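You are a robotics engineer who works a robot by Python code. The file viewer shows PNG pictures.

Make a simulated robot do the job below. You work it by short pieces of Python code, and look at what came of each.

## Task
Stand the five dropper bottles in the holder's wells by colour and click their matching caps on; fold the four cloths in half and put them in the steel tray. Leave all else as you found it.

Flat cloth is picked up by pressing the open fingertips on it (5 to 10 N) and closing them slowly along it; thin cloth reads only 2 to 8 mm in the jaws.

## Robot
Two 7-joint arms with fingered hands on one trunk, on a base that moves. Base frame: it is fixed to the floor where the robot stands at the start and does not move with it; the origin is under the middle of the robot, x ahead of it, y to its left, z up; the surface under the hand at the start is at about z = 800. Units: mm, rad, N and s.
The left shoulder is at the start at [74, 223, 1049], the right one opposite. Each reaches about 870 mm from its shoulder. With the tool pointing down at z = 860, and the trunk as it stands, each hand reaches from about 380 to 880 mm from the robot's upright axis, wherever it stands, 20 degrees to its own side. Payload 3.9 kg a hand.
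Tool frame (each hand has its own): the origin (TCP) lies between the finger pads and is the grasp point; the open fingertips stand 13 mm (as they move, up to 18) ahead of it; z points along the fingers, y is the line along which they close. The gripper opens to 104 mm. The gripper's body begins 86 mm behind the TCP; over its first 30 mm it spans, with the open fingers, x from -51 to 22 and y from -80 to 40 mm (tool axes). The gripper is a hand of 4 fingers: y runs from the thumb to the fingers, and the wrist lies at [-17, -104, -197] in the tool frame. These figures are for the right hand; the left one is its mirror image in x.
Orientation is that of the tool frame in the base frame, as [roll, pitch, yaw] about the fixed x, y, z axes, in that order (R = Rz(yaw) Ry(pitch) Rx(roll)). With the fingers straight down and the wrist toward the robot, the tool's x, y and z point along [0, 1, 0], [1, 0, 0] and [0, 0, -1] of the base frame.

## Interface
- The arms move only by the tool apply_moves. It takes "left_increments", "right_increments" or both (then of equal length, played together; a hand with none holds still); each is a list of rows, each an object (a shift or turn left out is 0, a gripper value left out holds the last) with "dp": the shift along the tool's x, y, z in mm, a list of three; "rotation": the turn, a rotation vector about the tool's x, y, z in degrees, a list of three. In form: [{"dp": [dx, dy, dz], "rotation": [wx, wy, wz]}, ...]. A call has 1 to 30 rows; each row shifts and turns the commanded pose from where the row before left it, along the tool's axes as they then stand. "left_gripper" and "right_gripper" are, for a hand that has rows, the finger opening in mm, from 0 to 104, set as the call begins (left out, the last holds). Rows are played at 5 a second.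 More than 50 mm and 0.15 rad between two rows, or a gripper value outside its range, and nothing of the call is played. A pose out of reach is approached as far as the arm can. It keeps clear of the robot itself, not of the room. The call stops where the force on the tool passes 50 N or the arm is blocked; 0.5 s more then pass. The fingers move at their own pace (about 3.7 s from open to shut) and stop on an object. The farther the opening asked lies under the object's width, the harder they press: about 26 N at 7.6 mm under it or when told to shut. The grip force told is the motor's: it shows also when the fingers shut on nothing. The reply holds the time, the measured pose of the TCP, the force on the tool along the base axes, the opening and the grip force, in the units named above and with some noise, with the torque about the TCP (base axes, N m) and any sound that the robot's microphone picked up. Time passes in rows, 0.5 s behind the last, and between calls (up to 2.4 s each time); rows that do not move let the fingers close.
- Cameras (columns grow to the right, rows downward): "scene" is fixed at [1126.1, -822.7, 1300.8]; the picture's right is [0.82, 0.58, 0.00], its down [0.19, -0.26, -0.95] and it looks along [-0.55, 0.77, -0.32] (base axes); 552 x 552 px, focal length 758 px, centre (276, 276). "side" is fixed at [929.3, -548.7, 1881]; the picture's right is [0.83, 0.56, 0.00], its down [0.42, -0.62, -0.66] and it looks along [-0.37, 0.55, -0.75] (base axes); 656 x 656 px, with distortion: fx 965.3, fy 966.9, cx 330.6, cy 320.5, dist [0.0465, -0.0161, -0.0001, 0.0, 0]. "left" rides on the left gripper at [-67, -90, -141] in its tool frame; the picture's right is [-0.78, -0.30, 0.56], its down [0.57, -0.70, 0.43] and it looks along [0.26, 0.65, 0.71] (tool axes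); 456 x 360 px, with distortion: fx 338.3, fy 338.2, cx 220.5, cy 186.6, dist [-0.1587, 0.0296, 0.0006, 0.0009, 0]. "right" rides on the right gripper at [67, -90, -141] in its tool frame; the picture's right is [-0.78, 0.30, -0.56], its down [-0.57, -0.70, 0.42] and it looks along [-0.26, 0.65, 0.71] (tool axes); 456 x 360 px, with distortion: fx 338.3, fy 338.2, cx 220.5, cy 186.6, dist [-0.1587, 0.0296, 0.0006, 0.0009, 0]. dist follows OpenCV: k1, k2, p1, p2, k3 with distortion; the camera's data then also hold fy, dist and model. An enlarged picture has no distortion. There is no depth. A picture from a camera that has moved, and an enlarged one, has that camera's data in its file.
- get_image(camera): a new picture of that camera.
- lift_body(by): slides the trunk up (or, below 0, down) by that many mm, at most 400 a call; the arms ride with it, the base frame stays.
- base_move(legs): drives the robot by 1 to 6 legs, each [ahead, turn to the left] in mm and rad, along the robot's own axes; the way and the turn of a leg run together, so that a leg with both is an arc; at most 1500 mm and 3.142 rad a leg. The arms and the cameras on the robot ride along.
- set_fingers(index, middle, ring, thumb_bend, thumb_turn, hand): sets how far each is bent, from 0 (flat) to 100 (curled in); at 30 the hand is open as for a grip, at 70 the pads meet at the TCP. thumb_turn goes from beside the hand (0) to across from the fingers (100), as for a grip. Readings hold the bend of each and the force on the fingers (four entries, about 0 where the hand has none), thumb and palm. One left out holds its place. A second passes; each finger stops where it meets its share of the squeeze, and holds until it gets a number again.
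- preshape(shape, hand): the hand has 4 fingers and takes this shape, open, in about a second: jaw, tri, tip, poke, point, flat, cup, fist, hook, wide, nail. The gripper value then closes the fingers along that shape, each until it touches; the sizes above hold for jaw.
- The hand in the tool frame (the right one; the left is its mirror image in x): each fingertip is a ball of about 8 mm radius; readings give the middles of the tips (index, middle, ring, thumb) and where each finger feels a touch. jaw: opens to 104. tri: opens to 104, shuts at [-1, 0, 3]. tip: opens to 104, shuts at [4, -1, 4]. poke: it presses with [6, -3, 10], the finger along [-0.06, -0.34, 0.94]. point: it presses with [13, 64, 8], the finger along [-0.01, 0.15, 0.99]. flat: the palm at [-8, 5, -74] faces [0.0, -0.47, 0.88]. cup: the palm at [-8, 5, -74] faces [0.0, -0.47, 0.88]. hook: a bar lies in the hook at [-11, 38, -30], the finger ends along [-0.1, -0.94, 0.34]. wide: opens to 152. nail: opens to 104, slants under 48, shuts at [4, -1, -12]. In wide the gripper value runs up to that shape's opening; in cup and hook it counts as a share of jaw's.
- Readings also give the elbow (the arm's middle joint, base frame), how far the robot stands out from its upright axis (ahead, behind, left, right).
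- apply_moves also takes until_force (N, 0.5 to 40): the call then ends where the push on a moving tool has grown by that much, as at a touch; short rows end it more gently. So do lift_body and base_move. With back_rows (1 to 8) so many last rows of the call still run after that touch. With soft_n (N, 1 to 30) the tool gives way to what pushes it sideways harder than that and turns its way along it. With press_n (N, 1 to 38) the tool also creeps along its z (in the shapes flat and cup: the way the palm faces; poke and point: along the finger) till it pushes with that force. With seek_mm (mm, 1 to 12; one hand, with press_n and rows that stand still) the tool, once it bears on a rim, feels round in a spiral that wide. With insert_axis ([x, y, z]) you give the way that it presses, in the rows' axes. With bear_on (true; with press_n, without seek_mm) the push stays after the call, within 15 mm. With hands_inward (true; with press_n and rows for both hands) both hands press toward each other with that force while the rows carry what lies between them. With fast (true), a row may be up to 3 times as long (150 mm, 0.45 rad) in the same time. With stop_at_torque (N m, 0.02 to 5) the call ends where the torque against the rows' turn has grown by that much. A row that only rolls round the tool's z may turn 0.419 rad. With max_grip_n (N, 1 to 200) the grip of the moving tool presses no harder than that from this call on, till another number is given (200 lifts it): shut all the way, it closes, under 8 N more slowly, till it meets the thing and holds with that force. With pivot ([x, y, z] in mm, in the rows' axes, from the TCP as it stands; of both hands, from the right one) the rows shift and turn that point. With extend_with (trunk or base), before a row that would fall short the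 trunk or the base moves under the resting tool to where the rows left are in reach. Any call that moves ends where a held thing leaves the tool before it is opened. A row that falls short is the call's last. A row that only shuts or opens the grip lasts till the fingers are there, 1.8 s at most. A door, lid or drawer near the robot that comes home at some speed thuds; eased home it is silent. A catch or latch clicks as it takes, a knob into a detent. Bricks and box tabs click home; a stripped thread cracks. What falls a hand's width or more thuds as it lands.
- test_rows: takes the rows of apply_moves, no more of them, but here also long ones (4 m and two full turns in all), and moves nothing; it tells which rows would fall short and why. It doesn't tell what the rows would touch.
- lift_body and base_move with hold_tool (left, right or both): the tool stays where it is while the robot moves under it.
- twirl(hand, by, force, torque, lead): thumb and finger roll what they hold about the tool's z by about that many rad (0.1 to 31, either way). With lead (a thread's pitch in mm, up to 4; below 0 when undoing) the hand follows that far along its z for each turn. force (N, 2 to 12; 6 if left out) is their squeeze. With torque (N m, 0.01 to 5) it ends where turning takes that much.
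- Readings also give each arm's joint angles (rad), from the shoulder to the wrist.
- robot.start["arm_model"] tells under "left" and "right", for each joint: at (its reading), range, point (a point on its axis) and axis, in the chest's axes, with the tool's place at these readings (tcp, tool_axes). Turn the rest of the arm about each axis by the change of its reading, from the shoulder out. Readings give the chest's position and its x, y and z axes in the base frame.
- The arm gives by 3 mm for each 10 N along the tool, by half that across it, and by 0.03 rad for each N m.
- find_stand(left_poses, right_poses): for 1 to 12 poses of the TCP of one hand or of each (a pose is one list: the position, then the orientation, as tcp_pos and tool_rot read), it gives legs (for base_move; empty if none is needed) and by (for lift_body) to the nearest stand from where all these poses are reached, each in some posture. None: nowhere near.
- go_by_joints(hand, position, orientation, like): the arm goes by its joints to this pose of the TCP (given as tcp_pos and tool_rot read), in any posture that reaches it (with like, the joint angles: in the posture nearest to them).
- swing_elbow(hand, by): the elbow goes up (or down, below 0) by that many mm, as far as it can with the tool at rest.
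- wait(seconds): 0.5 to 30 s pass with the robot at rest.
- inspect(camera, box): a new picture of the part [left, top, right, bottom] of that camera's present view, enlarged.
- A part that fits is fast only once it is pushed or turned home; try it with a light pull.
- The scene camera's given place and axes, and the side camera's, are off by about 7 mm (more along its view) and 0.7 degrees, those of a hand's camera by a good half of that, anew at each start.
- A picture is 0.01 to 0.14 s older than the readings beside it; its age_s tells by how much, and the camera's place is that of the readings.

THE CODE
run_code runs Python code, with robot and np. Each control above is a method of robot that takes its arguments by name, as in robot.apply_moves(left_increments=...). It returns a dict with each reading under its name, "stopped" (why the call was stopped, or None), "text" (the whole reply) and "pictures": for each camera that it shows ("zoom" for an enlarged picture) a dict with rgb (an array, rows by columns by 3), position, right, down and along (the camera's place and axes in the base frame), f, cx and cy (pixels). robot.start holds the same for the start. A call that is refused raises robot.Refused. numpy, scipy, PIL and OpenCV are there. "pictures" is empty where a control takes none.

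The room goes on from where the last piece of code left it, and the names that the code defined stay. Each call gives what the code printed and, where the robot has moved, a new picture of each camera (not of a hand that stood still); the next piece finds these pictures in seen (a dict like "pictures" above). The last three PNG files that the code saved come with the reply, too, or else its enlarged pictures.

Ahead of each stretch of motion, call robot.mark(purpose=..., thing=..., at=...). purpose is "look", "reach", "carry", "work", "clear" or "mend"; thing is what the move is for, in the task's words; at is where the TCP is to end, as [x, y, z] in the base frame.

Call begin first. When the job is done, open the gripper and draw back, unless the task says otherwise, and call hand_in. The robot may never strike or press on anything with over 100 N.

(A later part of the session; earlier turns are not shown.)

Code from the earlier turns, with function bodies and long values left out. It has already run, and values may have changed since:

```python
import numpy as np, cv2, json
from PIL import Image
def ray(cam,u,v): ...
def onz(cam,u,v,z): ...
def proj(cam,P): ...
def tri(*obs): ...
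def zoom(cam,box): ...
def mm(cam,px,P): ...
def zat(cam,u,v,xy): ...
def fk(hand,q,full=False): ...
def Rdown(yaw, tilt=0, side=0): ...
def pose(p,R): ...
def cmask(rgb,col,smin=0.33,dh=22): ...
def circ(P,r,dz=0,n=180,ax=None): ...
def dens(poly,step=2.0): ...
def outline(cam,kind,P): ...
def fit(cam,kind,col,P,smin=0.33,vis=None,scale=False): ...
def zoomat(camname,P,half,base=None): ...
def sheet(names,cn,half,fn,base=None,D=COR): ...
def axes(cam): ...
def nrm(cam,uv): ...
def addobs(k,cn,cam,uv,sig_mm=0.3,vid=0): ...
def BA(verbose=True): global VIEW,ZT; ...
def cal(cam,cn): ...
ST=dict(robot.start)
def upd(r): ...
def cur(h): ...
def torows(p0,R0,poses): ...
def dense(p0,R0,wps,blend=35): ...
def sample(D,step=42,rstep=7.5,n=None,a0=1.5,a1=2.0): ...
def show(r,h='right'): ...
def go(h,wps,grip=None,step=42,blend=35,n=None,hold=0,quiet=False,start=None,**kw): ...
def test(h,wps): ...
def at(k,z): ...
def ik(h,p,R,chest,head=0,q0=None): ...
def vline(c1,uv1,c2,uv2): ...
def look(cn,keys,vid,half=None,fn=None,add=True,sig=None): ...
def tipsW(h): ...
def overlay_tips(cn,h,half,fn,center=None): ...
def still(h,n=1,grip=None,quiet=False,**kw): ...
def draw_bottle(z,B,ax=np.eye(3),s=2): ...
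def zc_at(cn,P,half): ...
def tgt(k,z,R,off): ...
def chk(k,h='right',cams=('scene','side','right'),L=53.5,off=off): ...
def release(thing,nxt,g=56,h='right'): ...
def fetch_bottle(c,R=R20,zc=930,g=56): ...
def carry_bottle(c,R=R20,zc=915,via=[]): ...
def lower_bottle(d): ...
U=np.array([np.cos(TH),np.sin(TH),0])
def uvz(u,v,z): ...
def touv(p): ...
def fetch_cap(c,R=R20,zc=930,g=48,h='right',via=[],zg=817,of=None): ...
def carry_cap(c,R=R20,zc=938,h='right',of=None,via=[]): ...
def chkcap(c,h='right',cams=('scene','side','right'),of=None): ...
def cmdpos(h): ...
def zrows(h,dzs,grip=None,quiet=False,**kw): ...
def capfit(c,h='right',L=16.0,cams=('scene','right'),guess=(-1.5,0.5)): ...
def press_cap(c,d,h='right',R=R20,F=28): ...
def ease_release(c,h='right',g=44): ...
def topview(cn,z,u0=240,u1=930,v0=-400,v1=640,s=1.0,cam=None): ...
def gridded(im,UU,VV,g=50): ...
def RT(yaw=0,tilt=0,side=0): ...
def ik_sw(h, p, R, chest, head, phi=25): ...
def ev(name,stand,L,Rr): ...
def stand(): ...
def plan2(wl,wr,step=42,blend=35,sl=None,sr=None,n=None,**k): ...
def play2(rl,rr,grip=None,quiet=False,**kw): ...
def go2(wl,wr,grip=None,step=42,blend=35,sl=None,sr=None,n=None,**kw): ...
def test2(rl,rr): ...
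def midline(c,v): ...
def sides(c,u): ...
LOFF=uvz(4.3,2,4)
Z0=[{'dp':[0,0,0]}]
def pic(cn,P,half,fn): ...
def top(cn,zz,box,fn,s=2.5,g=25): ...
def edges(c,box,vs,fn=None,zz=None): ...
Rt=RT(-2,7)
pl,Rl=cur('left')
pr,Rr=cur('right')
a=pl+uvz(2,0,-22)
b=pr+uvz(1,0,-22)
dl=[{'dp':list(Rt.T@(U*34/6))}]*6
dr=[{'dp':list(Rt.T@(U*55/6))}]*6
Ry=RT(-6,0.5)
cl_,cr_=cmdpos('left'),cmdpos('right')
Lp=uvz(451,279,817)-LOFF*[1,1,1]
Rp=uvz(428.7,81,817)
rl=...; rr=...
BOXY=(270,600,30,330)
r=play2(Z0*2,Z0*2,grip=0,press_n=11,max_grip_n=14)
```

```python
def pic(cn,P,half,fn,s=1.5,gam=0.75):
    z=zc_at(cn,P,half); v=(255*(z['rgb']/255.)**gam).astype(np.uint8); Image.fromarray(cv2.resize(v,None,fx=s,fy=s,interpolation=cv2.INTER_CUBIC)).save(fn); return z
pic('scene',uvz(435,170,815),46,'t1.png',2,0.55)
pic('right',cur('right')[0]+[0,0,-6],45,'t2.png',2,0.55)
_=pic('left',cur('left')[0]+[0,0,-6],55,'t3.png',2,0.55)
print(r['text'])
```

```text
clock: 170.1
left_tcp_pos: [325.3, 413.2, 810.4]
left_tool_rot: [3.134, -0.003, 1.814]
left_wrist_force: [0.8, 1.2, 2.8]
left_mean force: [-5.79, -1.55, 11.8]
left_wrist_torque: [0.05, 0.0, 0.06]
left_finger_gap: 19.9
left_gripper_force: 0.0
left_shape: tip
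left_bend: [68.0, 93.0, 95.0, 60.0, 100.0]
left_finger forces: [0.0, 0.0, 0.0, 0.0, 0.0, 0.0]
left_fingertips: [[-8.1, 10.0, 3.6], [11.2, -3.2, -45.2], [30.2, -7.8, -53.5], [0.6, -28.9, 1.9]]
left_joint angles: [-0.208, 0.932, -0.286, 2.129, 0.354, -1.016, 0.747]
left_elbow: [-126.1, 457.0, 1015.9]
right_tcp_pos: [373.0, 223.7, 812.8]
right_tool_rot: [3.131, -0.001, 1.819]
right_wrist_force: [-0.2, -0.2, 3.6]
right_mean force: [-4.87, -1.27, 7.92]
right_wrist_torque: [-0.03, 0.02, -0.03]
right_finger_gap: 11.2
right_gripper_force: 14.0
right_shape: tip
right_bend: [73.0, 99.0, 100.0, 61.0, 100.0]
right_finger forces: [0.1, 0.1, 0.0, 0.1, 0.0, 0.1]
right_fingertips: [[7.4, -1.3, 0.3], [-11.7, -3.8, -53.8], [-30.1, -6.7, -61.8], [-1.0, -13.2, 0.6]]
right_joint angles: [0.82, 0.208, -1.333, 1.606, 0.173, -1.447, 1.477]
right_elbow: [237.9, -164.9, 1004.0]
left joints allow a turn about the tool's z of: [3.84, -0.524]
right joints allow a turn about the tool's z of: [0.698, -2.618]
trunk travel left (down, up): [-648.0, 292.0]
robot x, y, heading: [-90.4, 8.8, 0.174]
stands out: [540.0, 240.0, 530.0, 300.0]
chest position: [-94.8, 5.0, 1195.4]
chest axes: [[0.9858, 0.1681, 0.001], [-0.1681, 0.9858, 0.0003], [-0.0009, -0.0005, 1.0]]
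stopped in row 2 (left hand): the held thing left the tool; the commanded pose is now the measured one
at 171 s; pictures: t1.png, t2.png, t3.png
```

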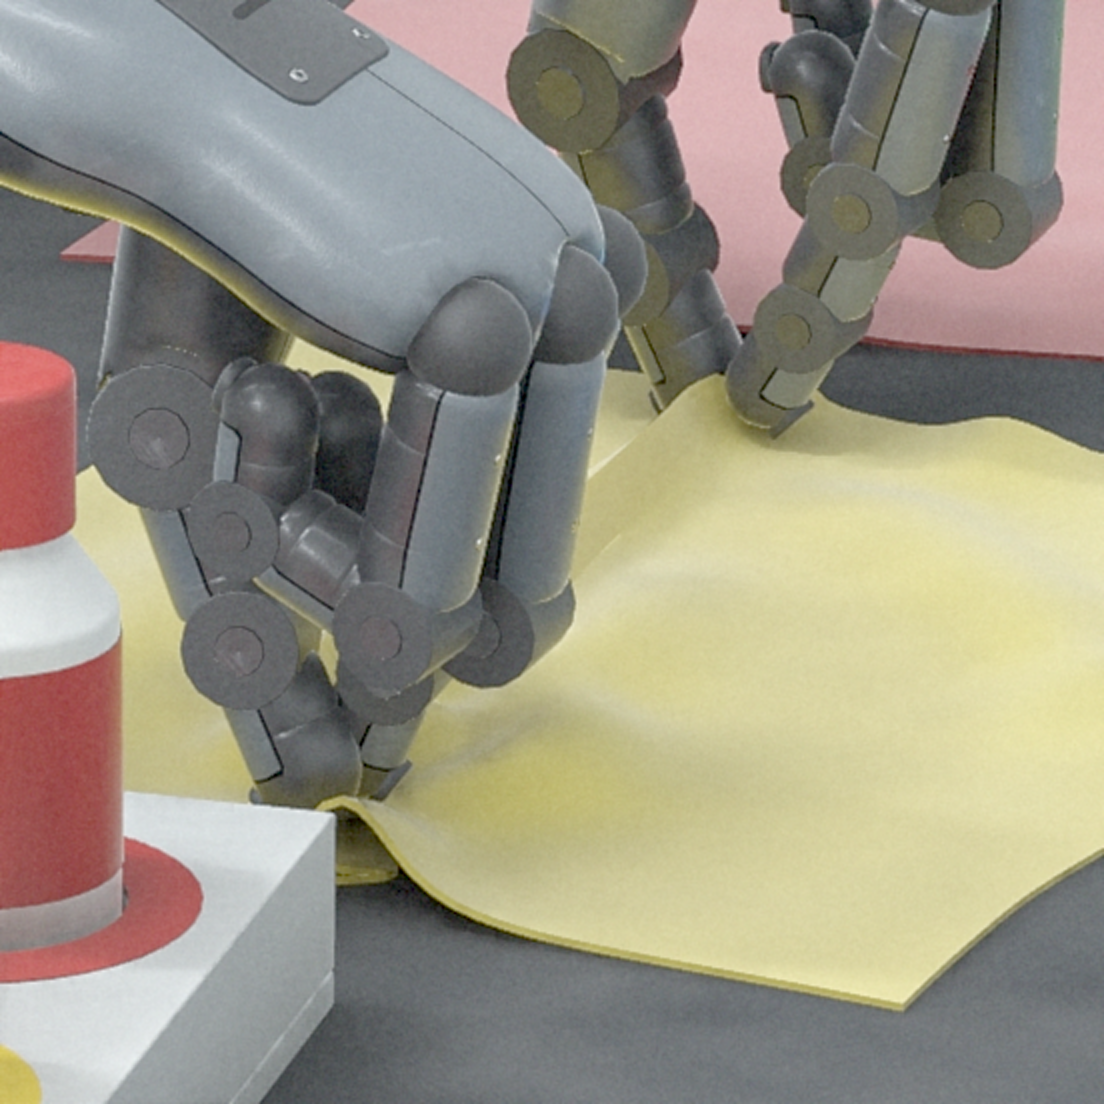

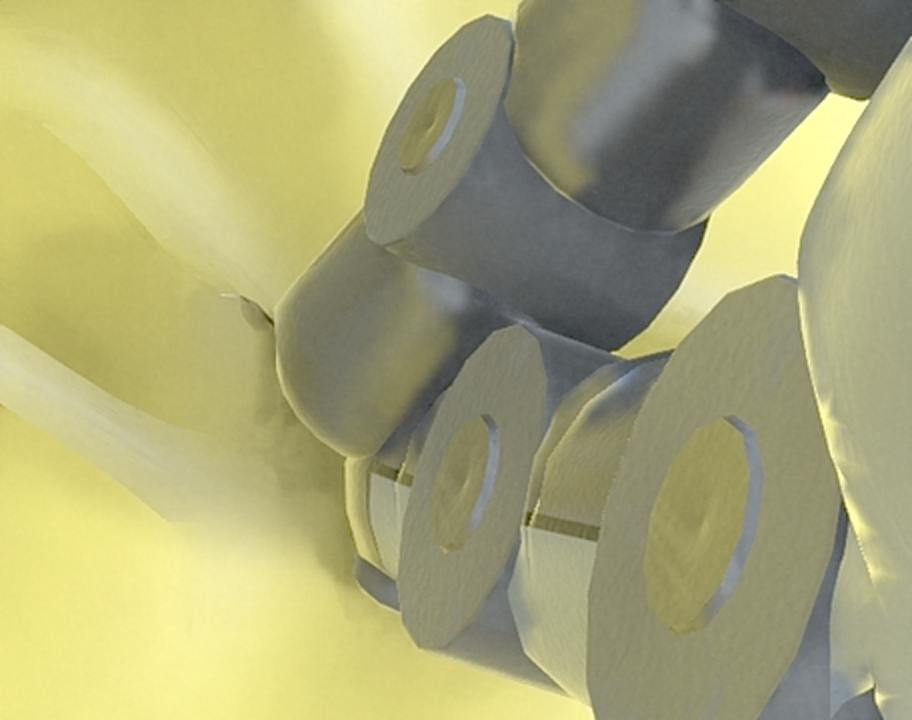

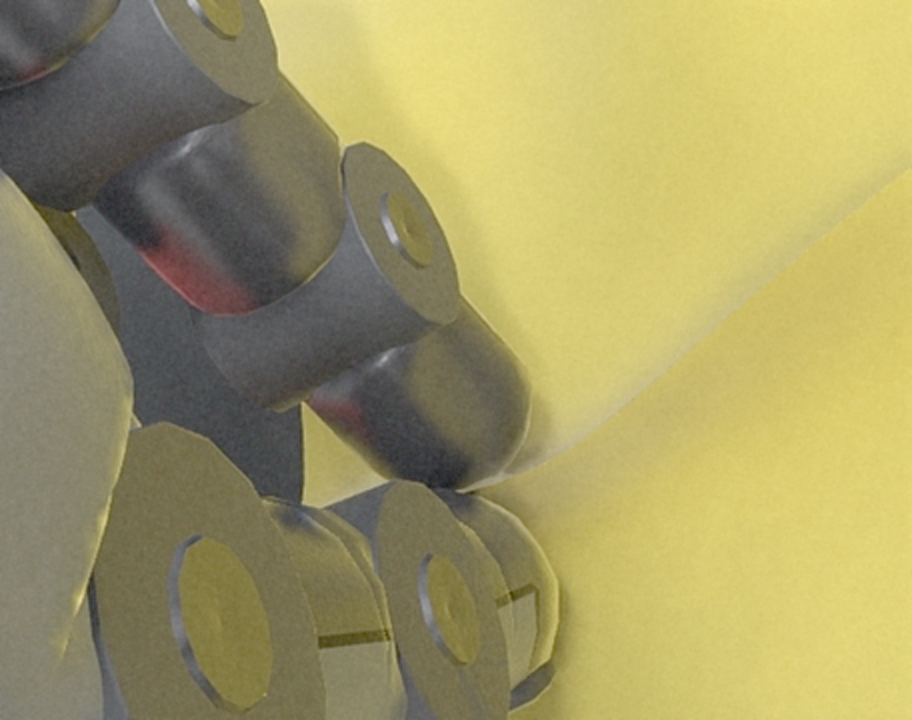

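```python
cl_,cr_=cmdpos('left'),cmdpos('right'); print(touv(cl_),cl_[2],touv(cr_),cr_[2])
Rl=cur('left')[1]; Rr=cur('right')[1]; Rt=RT(-4,7)
robot.mark(purpose='mend',thing='yellow cloth',at=uvz(600,78,817).tolist())
Rp=uvz(510+50,70,820)
rl,rr=plan2([(cl_+[0,0,22],RT(-6,-1))],[(cr_+[0,0,30],Rr),(Rp+[0,0,22],Rt),(Rp,Rt)],blend=18,sl=(cl_,Rl),sr=(cr_,Rr),step=18)
print(len(rl)); r=play2(rl,rr,grip=84)
print(touv(tipsW('right')),tipsW('right')[:,2])
edges('yellow',BOXY,(60,70,85,270,290),'t3.png')
```

```text
[444.3 278. ] 810.9821057704202 [427.4  81.7] 811.1516758632508
11
left t 174.5 uv [445.7 277.2] z 829.3 yaw -6.1 F [0.0, 0.2, 0.0] gap 82.2 grip 0.1 ff [0.0, 0.0, 0.0, 0.0, 0.0, 0.1]
right t 174.5 uv [560.1  70.6] z 818.6 yaw -4.3 F [0.3, 0.2, 0.0] gap 85.0 grip 0.0 ff [0.0, 0.0, 0.0, 0.1, 0.1, 0.0]
stand [-82.1  39.3] -10.0 chest z 1195.3 elbows [([43.0, 478.0], 1024.1), ([200.0, -194.0], 1040.0)] [690.0, 240.0, 540.0, 290.0]
[[610.4  77.7]
 [550.5  60.6]
 [544.2  41.8]
 [509.6  74.5]] [820.  862.4 871.  809.6]
[(60, 429.5, 525.5), (70, 381.5, 527.5), (85, 329.0, 530.5), (270, 439.5, 559.0), (290, 429.5, 517.5)]
at 174 s; pictures: scene, right, left, side, t3.png
```

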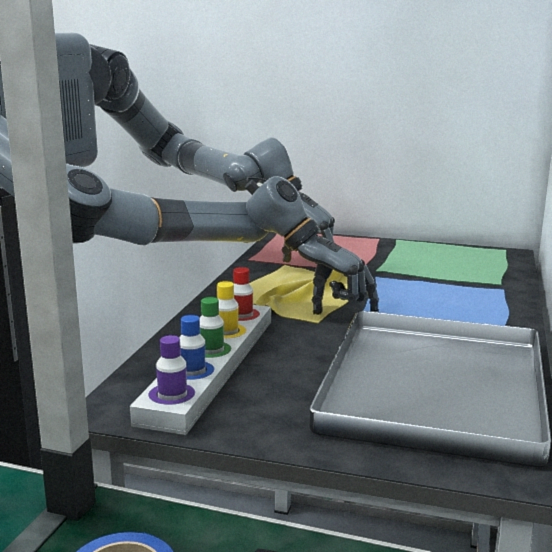

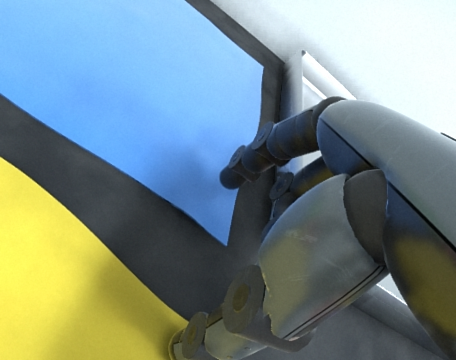

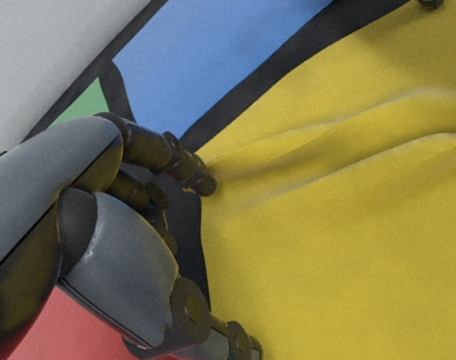

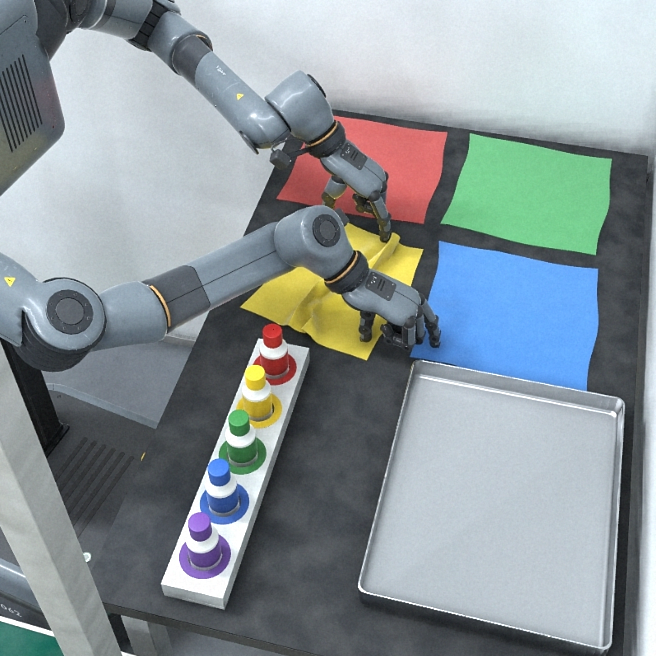

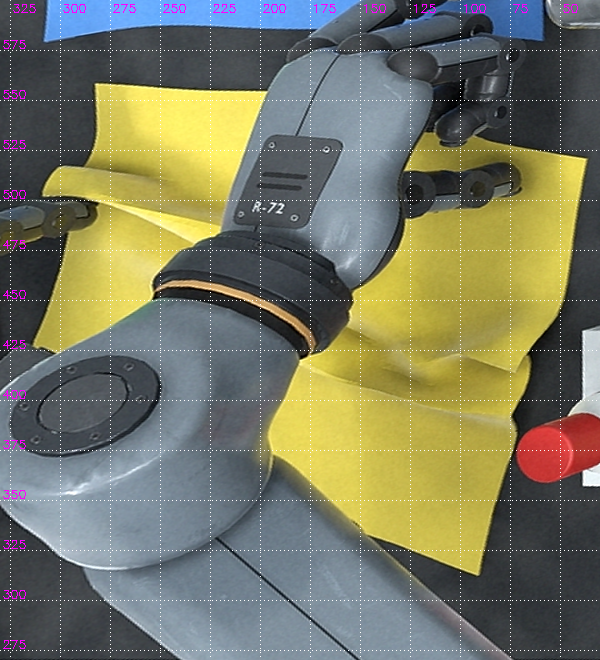

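```python
pic('scene',uvz(440,200,815),62,'t1.png',2,0.6)
pic('side',uvz(440,190,810),110,'t2.png',1.6,0.9)
_=pic('left',tipsW('left')[0],70,'t3.png',2,0.6)
```

```text
at 174 s; pictures: t1.png, t2.png, t3.png
```

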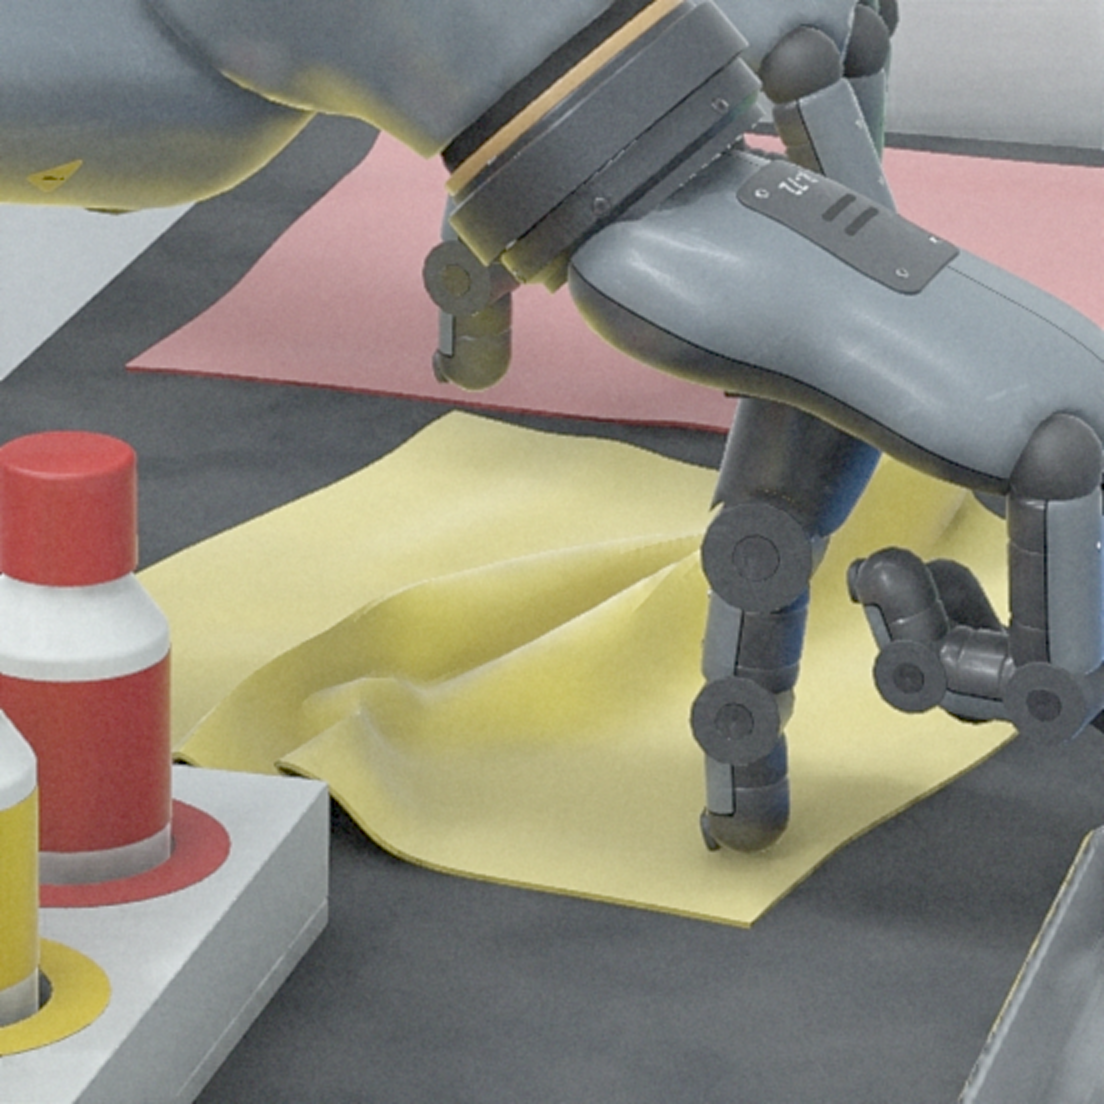

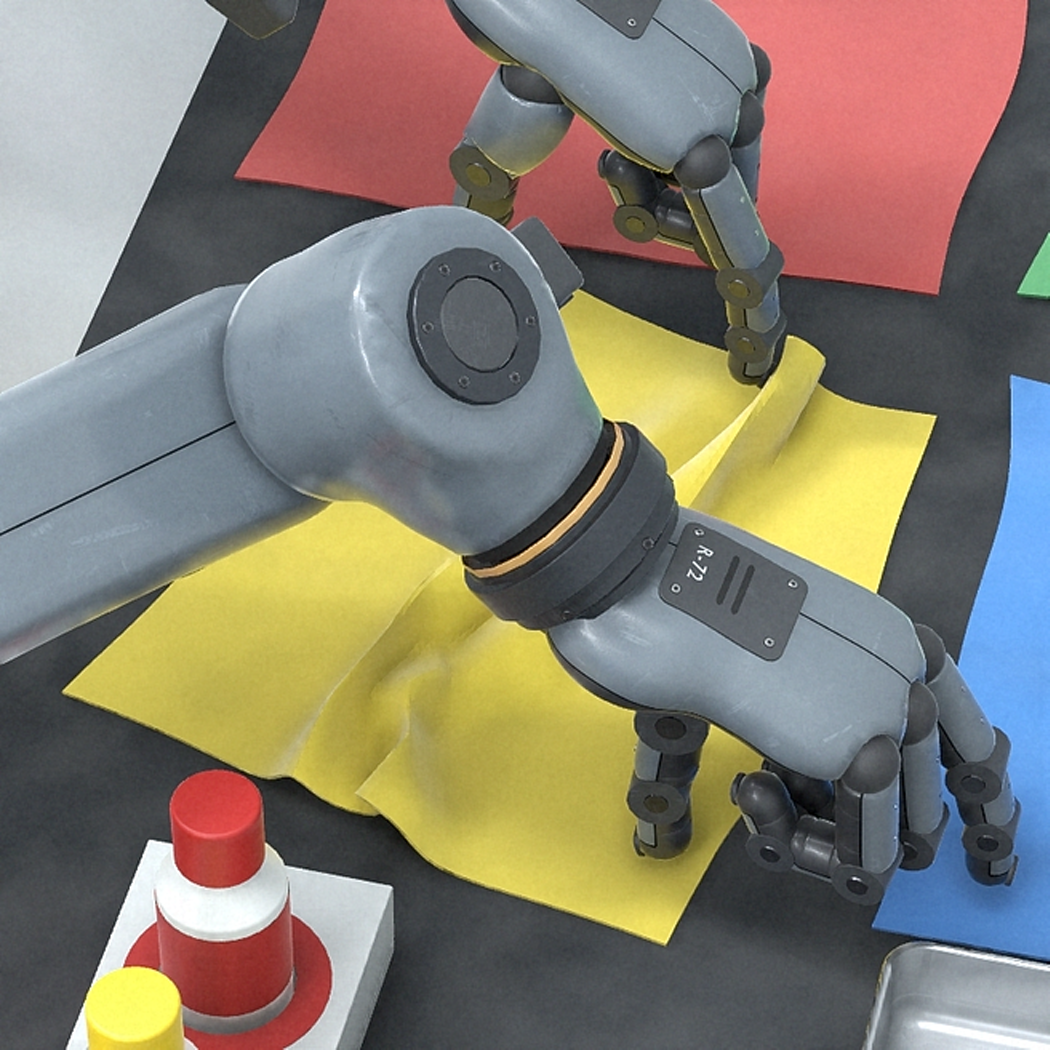

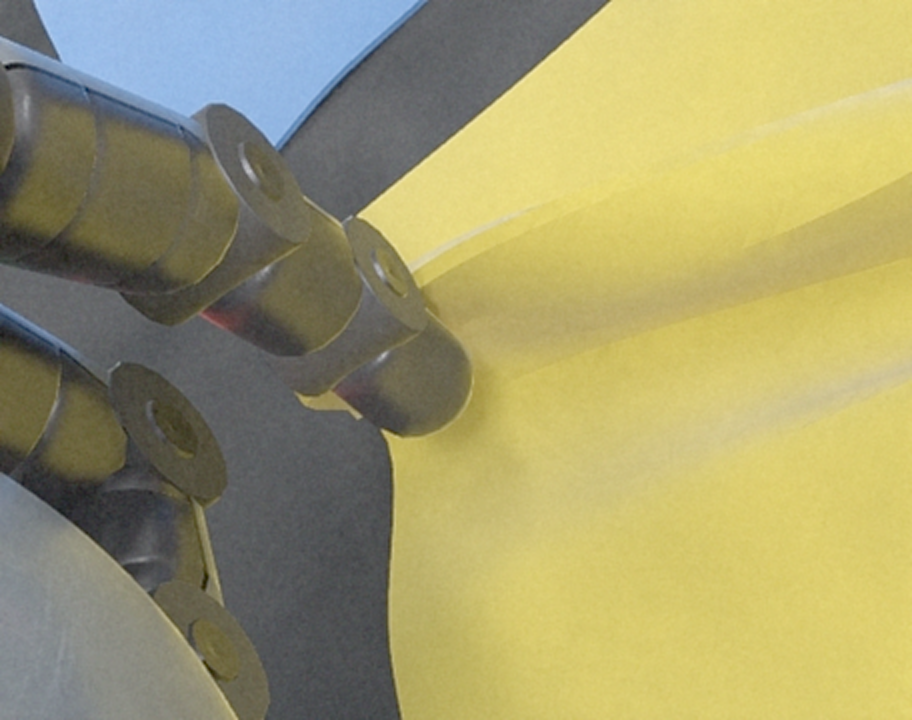

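```python
pl,Rl=cur('left')
robot.mark(purpose='mend',thing='yellow cloth',at=uvz(425,300,850).tolist())
r=go('left',[(uvz(436,280,848),RT(-6,3)),(uvz(425,292,858),RT(-8,10))],step=14,blend=10)
pic('scene',uvz(440,200,815),62,'t1.png',2,0.6)
_=pic('side',uvz(440,190,810),110,'t2.png',1.6,0.9)
```

```text
left t 176.0 tcp [299.2 420.7 858.4] yaw 12.1 z [0.169, 0.044, -0.985] F [0.0, 0.0, -0.4] gap 82.2 grip 0.1 | stop: None
   > left joints allow a turn about the tool's z of: [0.698, -1.92]
at 176 s; pictures: scene, left, side, t1.png, t2.png
```

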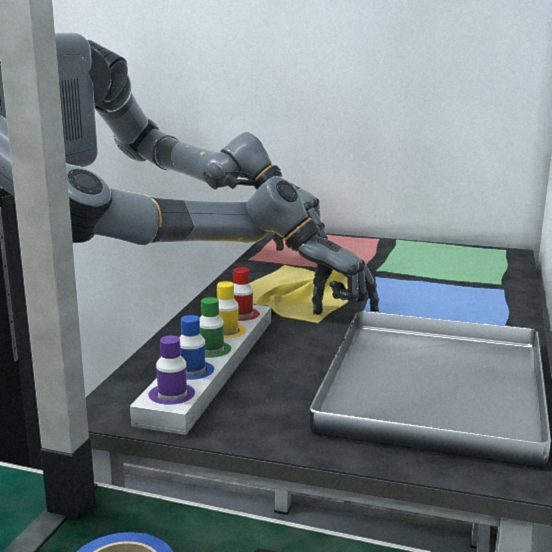

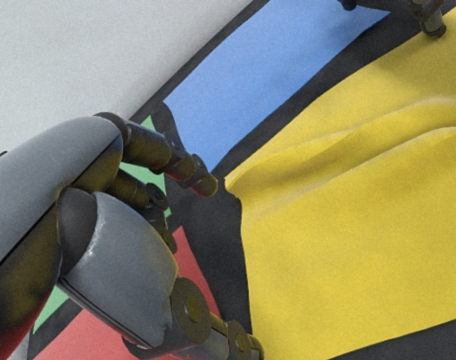

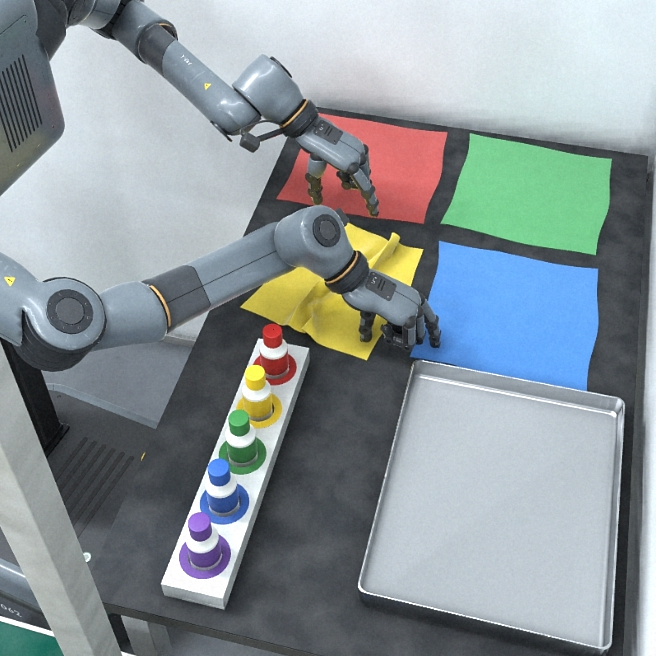

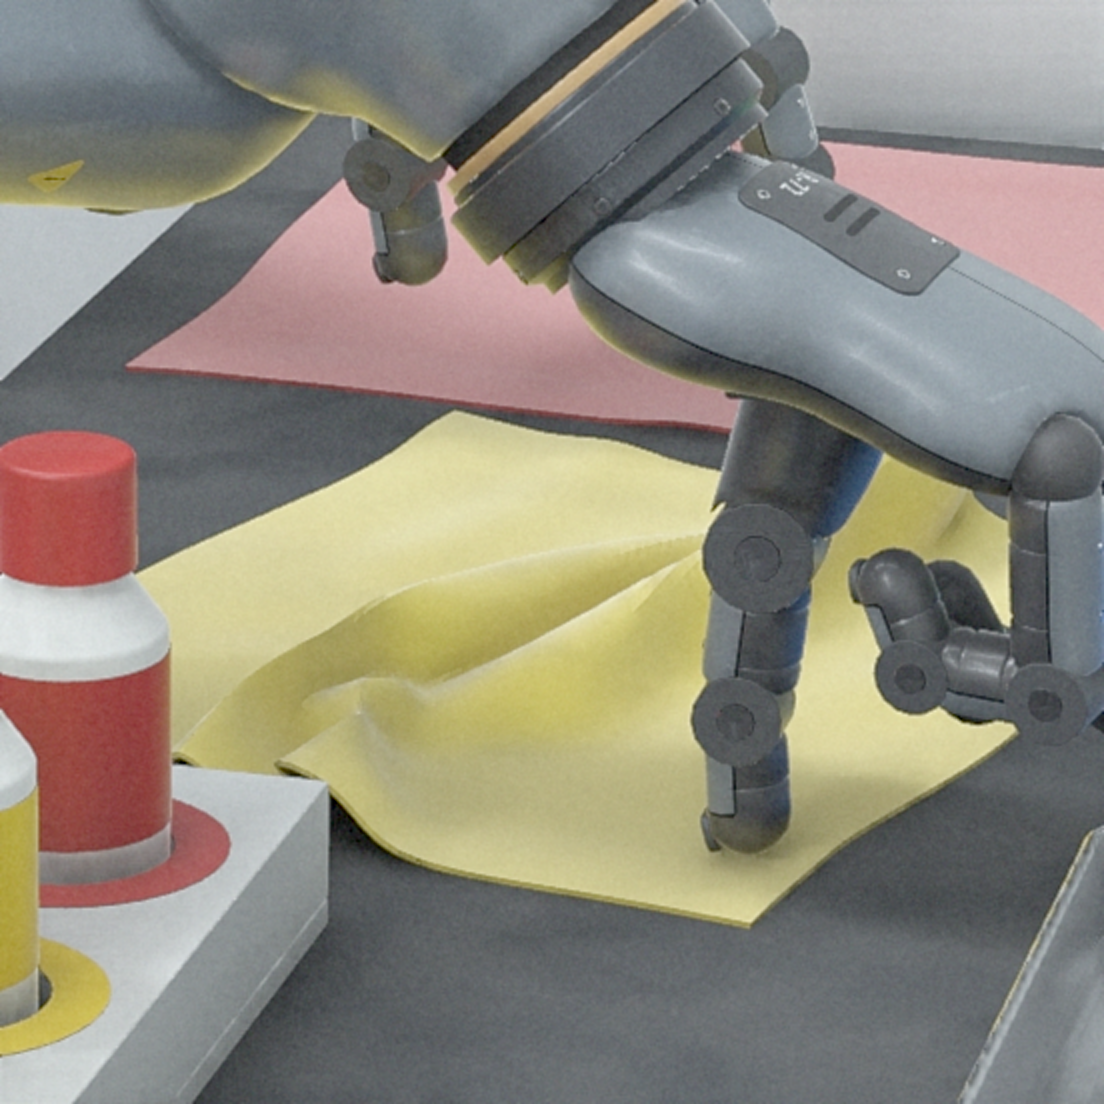

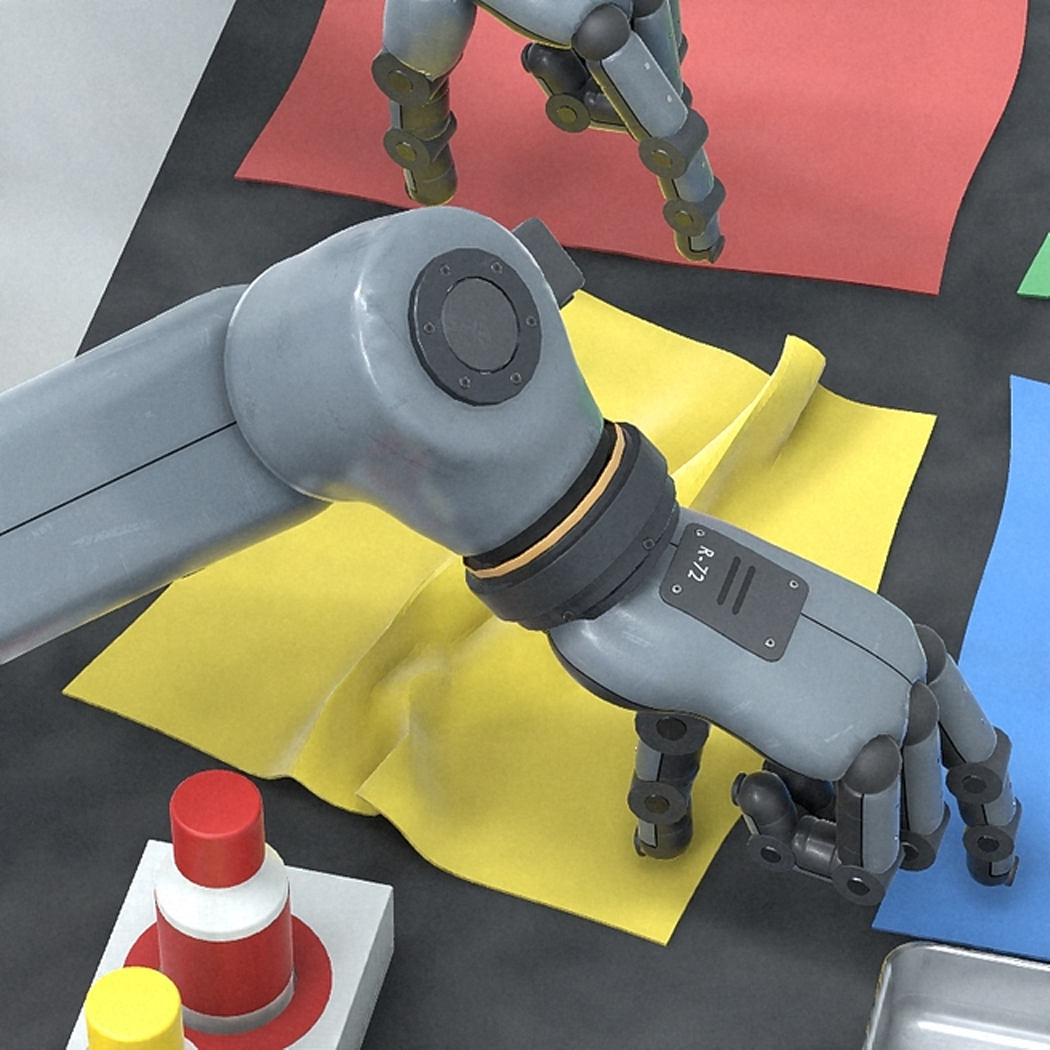

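```python
z=zc_at('scene',uvz(440,200,815),62)
print('nl',touv(onz(z,455/2,411/2,ZT+2)),'fr',touv(onz(z,750/2,923/2,ZT+2)))
cam=cal(robot.get_image(camera='left')['pictures']['left'],'left'); cam['position']=cam['position']+LOFF
im,UU,VV=topview('left',ZT+2,270,600,30,360,2,cam); Image.fromarray(gridded(im,UU,VV,25)).save('t1.png')
_=top('scene',ZT+2,(270,600,30,360),'t2.png',s=2)
```

```text
nl [383.1 328.9] fr [521.5  35.4]
at 176 s; pictures: t1.png, t2.png
```

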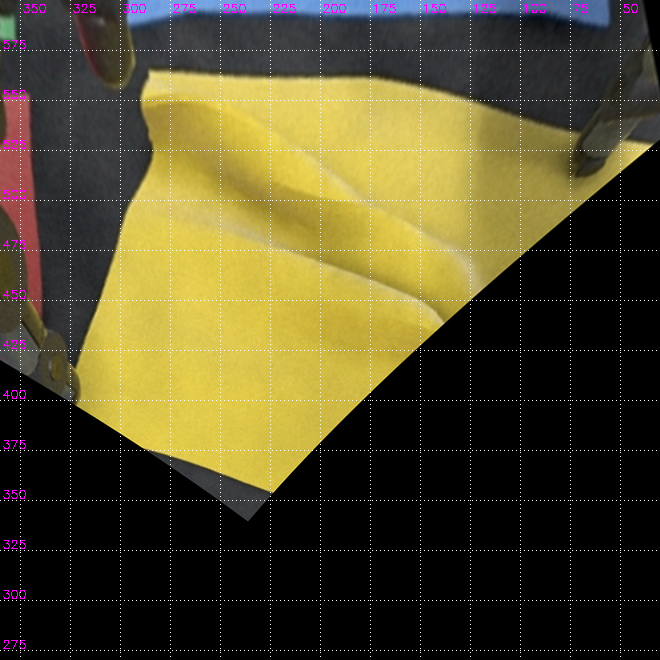

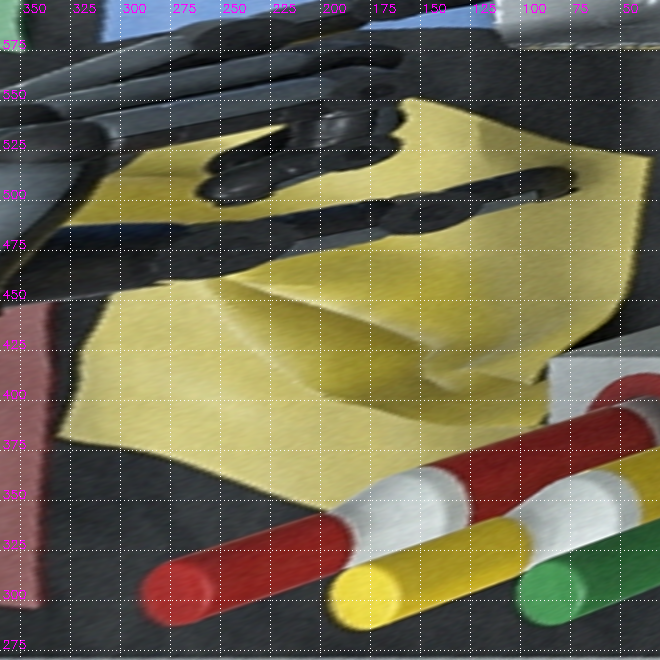

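```python
Rl7=RT(12,7); th=np.array(ST['left_fingertips'][3])
Lp=uvz(396,306,0)-LOFF; Lp[2]=809; Lp=Lp-Rl7@th
robot.mark(purpose='mend',thing='yellow cloth',at=(Lp+uvz(-76,-15,-3)).tolist())
r=go('left',[(Lp+[0,0,16],Rl7),(Lp,Rl7)],step=16,blend=10)
r=play2(Z0*4,Z0*4,press_n=7)
print(ST['left_wrist_torque'],ST['right_wrist_torque'])
Rr=cur('right')[1]; Rl=cur('left')[1]
dl=[{'dp':list(Rl.T@uvz(-78,-15,0)/10)}]*10; dr=[{'dp':list(Rr.T@uvz(40,9,0)/10)}]*10
r=play2(dl,dr,press_n=7)
_=top('side',ZT+2,(270,600,30,360),'t3.png',s=2)
_=pic('scene',uvz(440,200,815),70,'t1.png',2,0.7)
```

```text
left t 177.5 tcp [307.  445.7 818.2] yaw 31.9 z [0.105, 0.063, -0.992] F [0.1, 0.2, 0.0] gap 82.2 grip 0.1 | stop: None
   > left joints allow a turn about the tool's z of: [1.047, -1.396]
left t 178.8 uv [441.8 313.1] z 815.7 yaw 11.8 F [-0.5, 1.7, 7.9] gap 82.9 grip 0.1 ff [0.0, 0.0, 0.1, 0.1, 0.0, 0.0]
right t 178.8 uv [560.   71.1] z 817.6 yaw -4.2 F [1.0, 0.0, 5.9] gap 84.7 grip 0.1 ff [0.0, 0.0, 0.0, 0.0, 0.0, 0.0]
stand [-82.1  39.3] -10.0 chest z 1196.3 elbows [([-3.0, 445.0], 986.0), ([200.0, -191.0], 1041.0)] [690.0, 240.0, 490.0, 290.0]
[-0.21, 0.34, -0.1] [-0.08, 0.29, 0.03]
left t 181.3 uv [366.2 297.6] z 815.7 yaw 12.0 F [5.5, 3.3, 10.4] gap 81.5 grip 0.0 ff [0.0, 0.0, 0.1, 0.0, 0.1, 0.0]
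right t 181.3 uv [598.3  80. ] z 816.8 yaw -4.1 F [-4.3, -1.5, 6.0] gap 82.9 grip 0.0 ff [0.0, 0.0, 0.1, 0.1, 0.0, 0.0]
stand [-82.1  39.3] -10.0 chest z 1196.3 elbows [([-74.0, 438.0], 999.3), ([208.0, -146.0], 1061.1)] [730.0, 240.0, 470.0, 300.0]
at 181 s; pictures: scene, right, left, side, t3.png, t1.png
```

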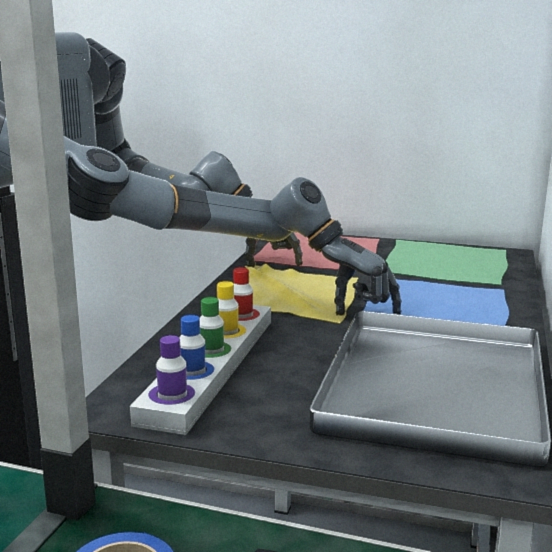

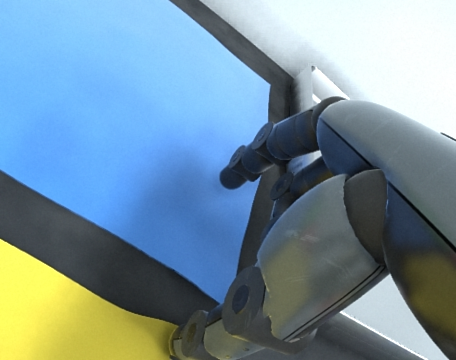

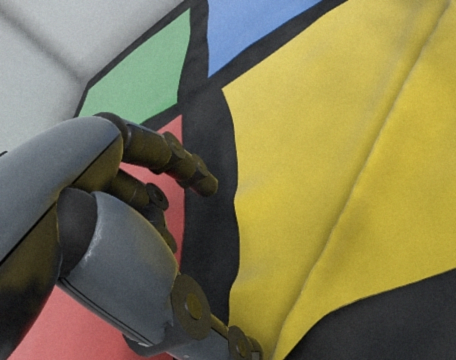

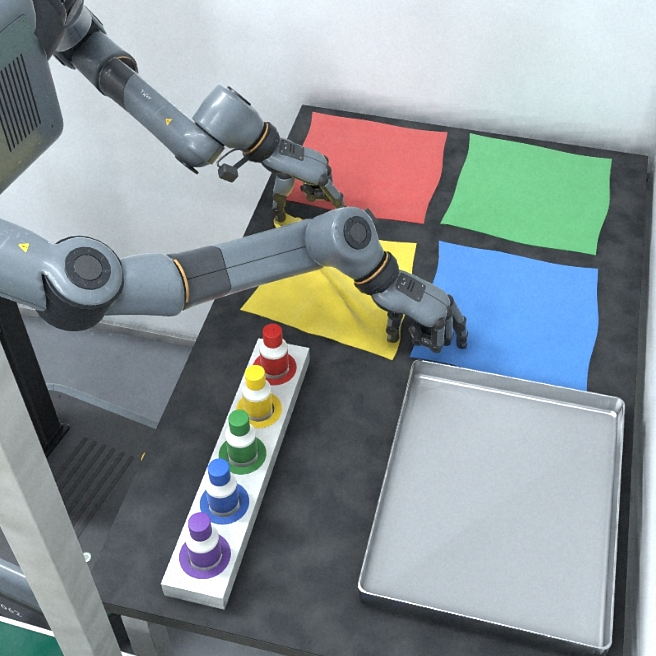

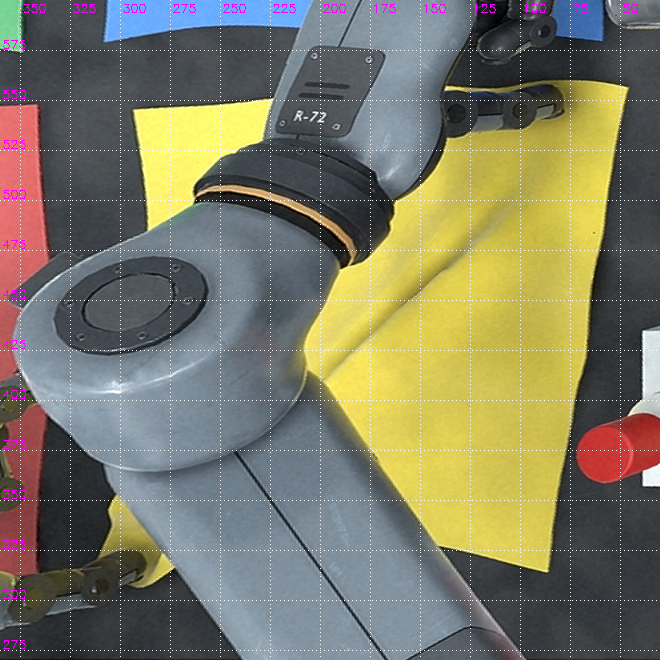

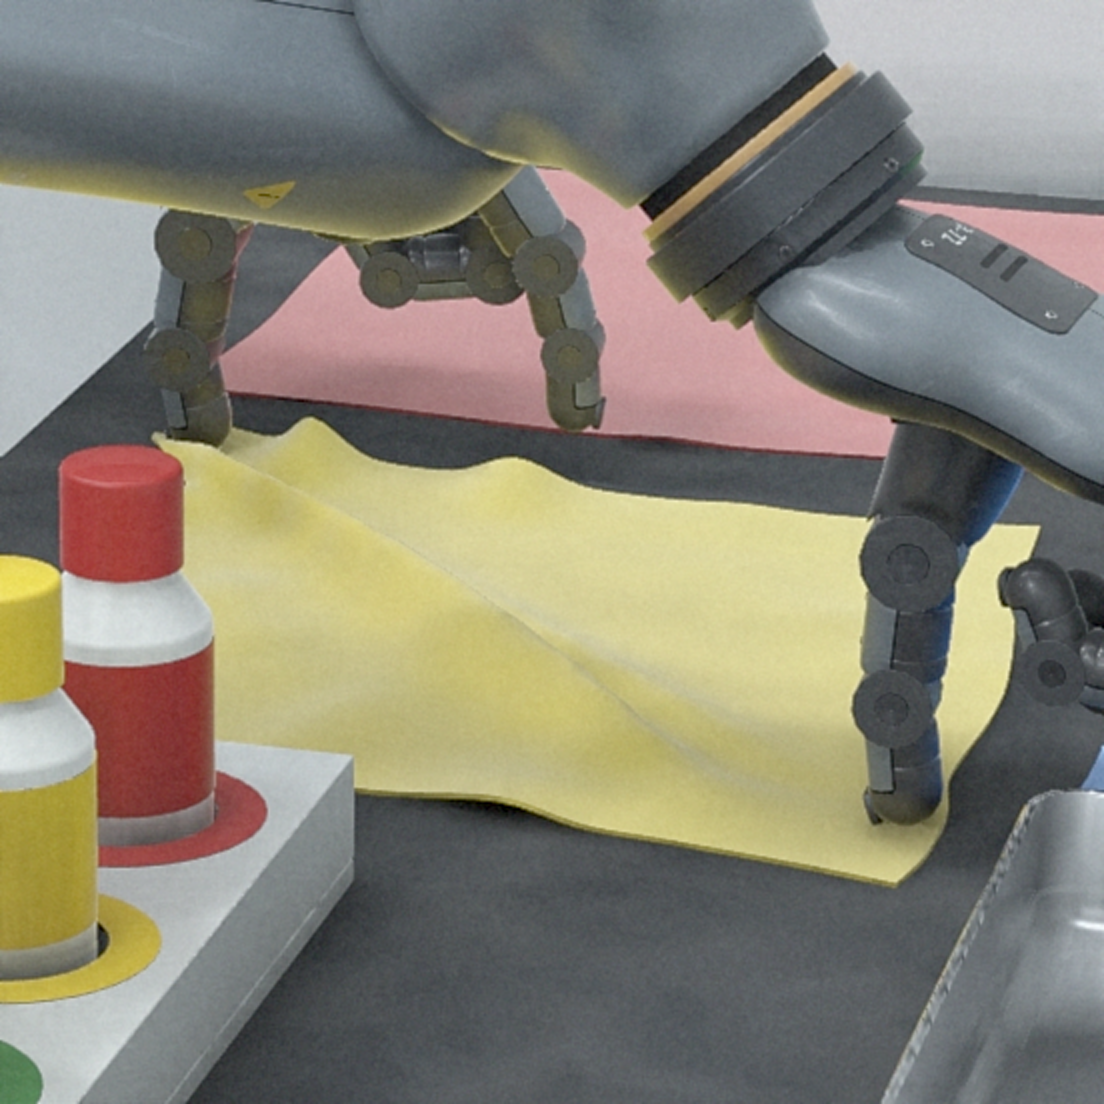

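```python
def cop(h):
    F=np.array(ST[h+'_wrist_force']);T=np.array(ST[h+'_wrist_torque']);p,R=cur(h)
    y=R[:,1].copy();y[2]=0;y/=np.linalg.norm(y); x=np.array([-y[1],y[0],0])
    return round(float((-(T@x)*1000-12*(F@y))/max(F[2],1)),1)
cl_,cr_=cmdpos('left'),cmdpos('right'); Rl=cur('left')[1]; Rr=cur('right')[1]
YL,YR=-4,-6
Lp=uvz(421.5,279,818)-LOFF; Rp=uvz(436,83,817)
robot.mark(purpose='reach',thing='yellow cloth',at=Rp.tolist())
rl,rr=plan2([(cl_+[0,0,36],Rl),(Lp+[0,0,26],RT(YL,-1)),(Lp,RT(YL,-1))],[(cr_+[0,0,34],Rr),(Rp+[0,0,24],RT(YR,-0.5)),(Rp,RT(YR,-0.5))],blend=16,sl=(cl_,Rl),sr=(cr_,Rr),step=30)
r=play2(rl,rr)
robot.mark(purpose='work',thing='yellow cloth',at=(Rp-[0,0,4]).tolist())
r=play2(Z0*4,Z0*4,press_n=10)
print(cop('left'),cop('right'),ST['left_wrist_torque'],ST['right_wrist_torque'],ST['left_fingertips'],ST['right_fingertips'])
BOXY=(270,600,30,340)
edges('yellow',BOXY,(70,100,270,285),'t3.png')
```

```text
left t 183.6 uv [417.1 277.1] z 812.8 yaw -4.0 F [0.0, 0.2, 0.2] gap 81.9 grip 0.0 ff [0.1, 0.1, 0.1, 0.0, 0.0, 0.0]
right t 183.6 uv [436.4  82.1] z 814.9 yaw -5.9 F [0.1, 0.1, 0.2] gap 85.0 grip 0.0 ff [0.0, 0.1, 0.0, 0.0, 0.1, 0.0]
stand [-82.1  39.3] -10.0 chest z 1194.9 elbows [([11.0, 464.0], 1006.0), ([176.0, -236.0], 1013.7)] [570.0, 240.0, 520.0, 300.0]
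left t 184.9 uv [417.3 277.3] z 809.2 yaw -3.9 F [-2.5, 1.4, 11.1] gap 85.4 grip 0.0 ff [0.0, 0.1, 0.0, 0.0, 0.0, 0.0]
right t 184.9 uv [435.7  83.1] z 811.7 yaw -5.9 F [2.5, 0.0, 9.0] gap 81.2 grip 0.1 ff [0.0, 0.1, 0.1, 0.0, 0.1, 0.0]
stand [-82.1  39.3] -10.0 chest z 1195.0 elbows [([7.0, 463.0], 1003.0), ([176.0, -234.0], 1011.8)] [570.0, 240.0, 510.0, 300.0]
26.8 -36.6 [-0.02, -0.29, 0.06] [-0.08, 0.29, -0.01] [[-10.3, 47.1, 5.4], [11.1, -4.3, -44.6], [30.2, -7.8, -53.5], [0.3, -50.7, 2.6]] [[10.9, 49.4, 4.4], [-10.7, -3.6, -44.5], [-29.9, -7.5, -53.7], [-0.1, -50.2, 2.3]]
[(70, 416.5, 551.0), (100, 317.5, 550.0), (270, 324.0, 542.0), (285, 314.0, 541.5)]
at 185 s; pictures: scene, right, left, side, t3.png
```

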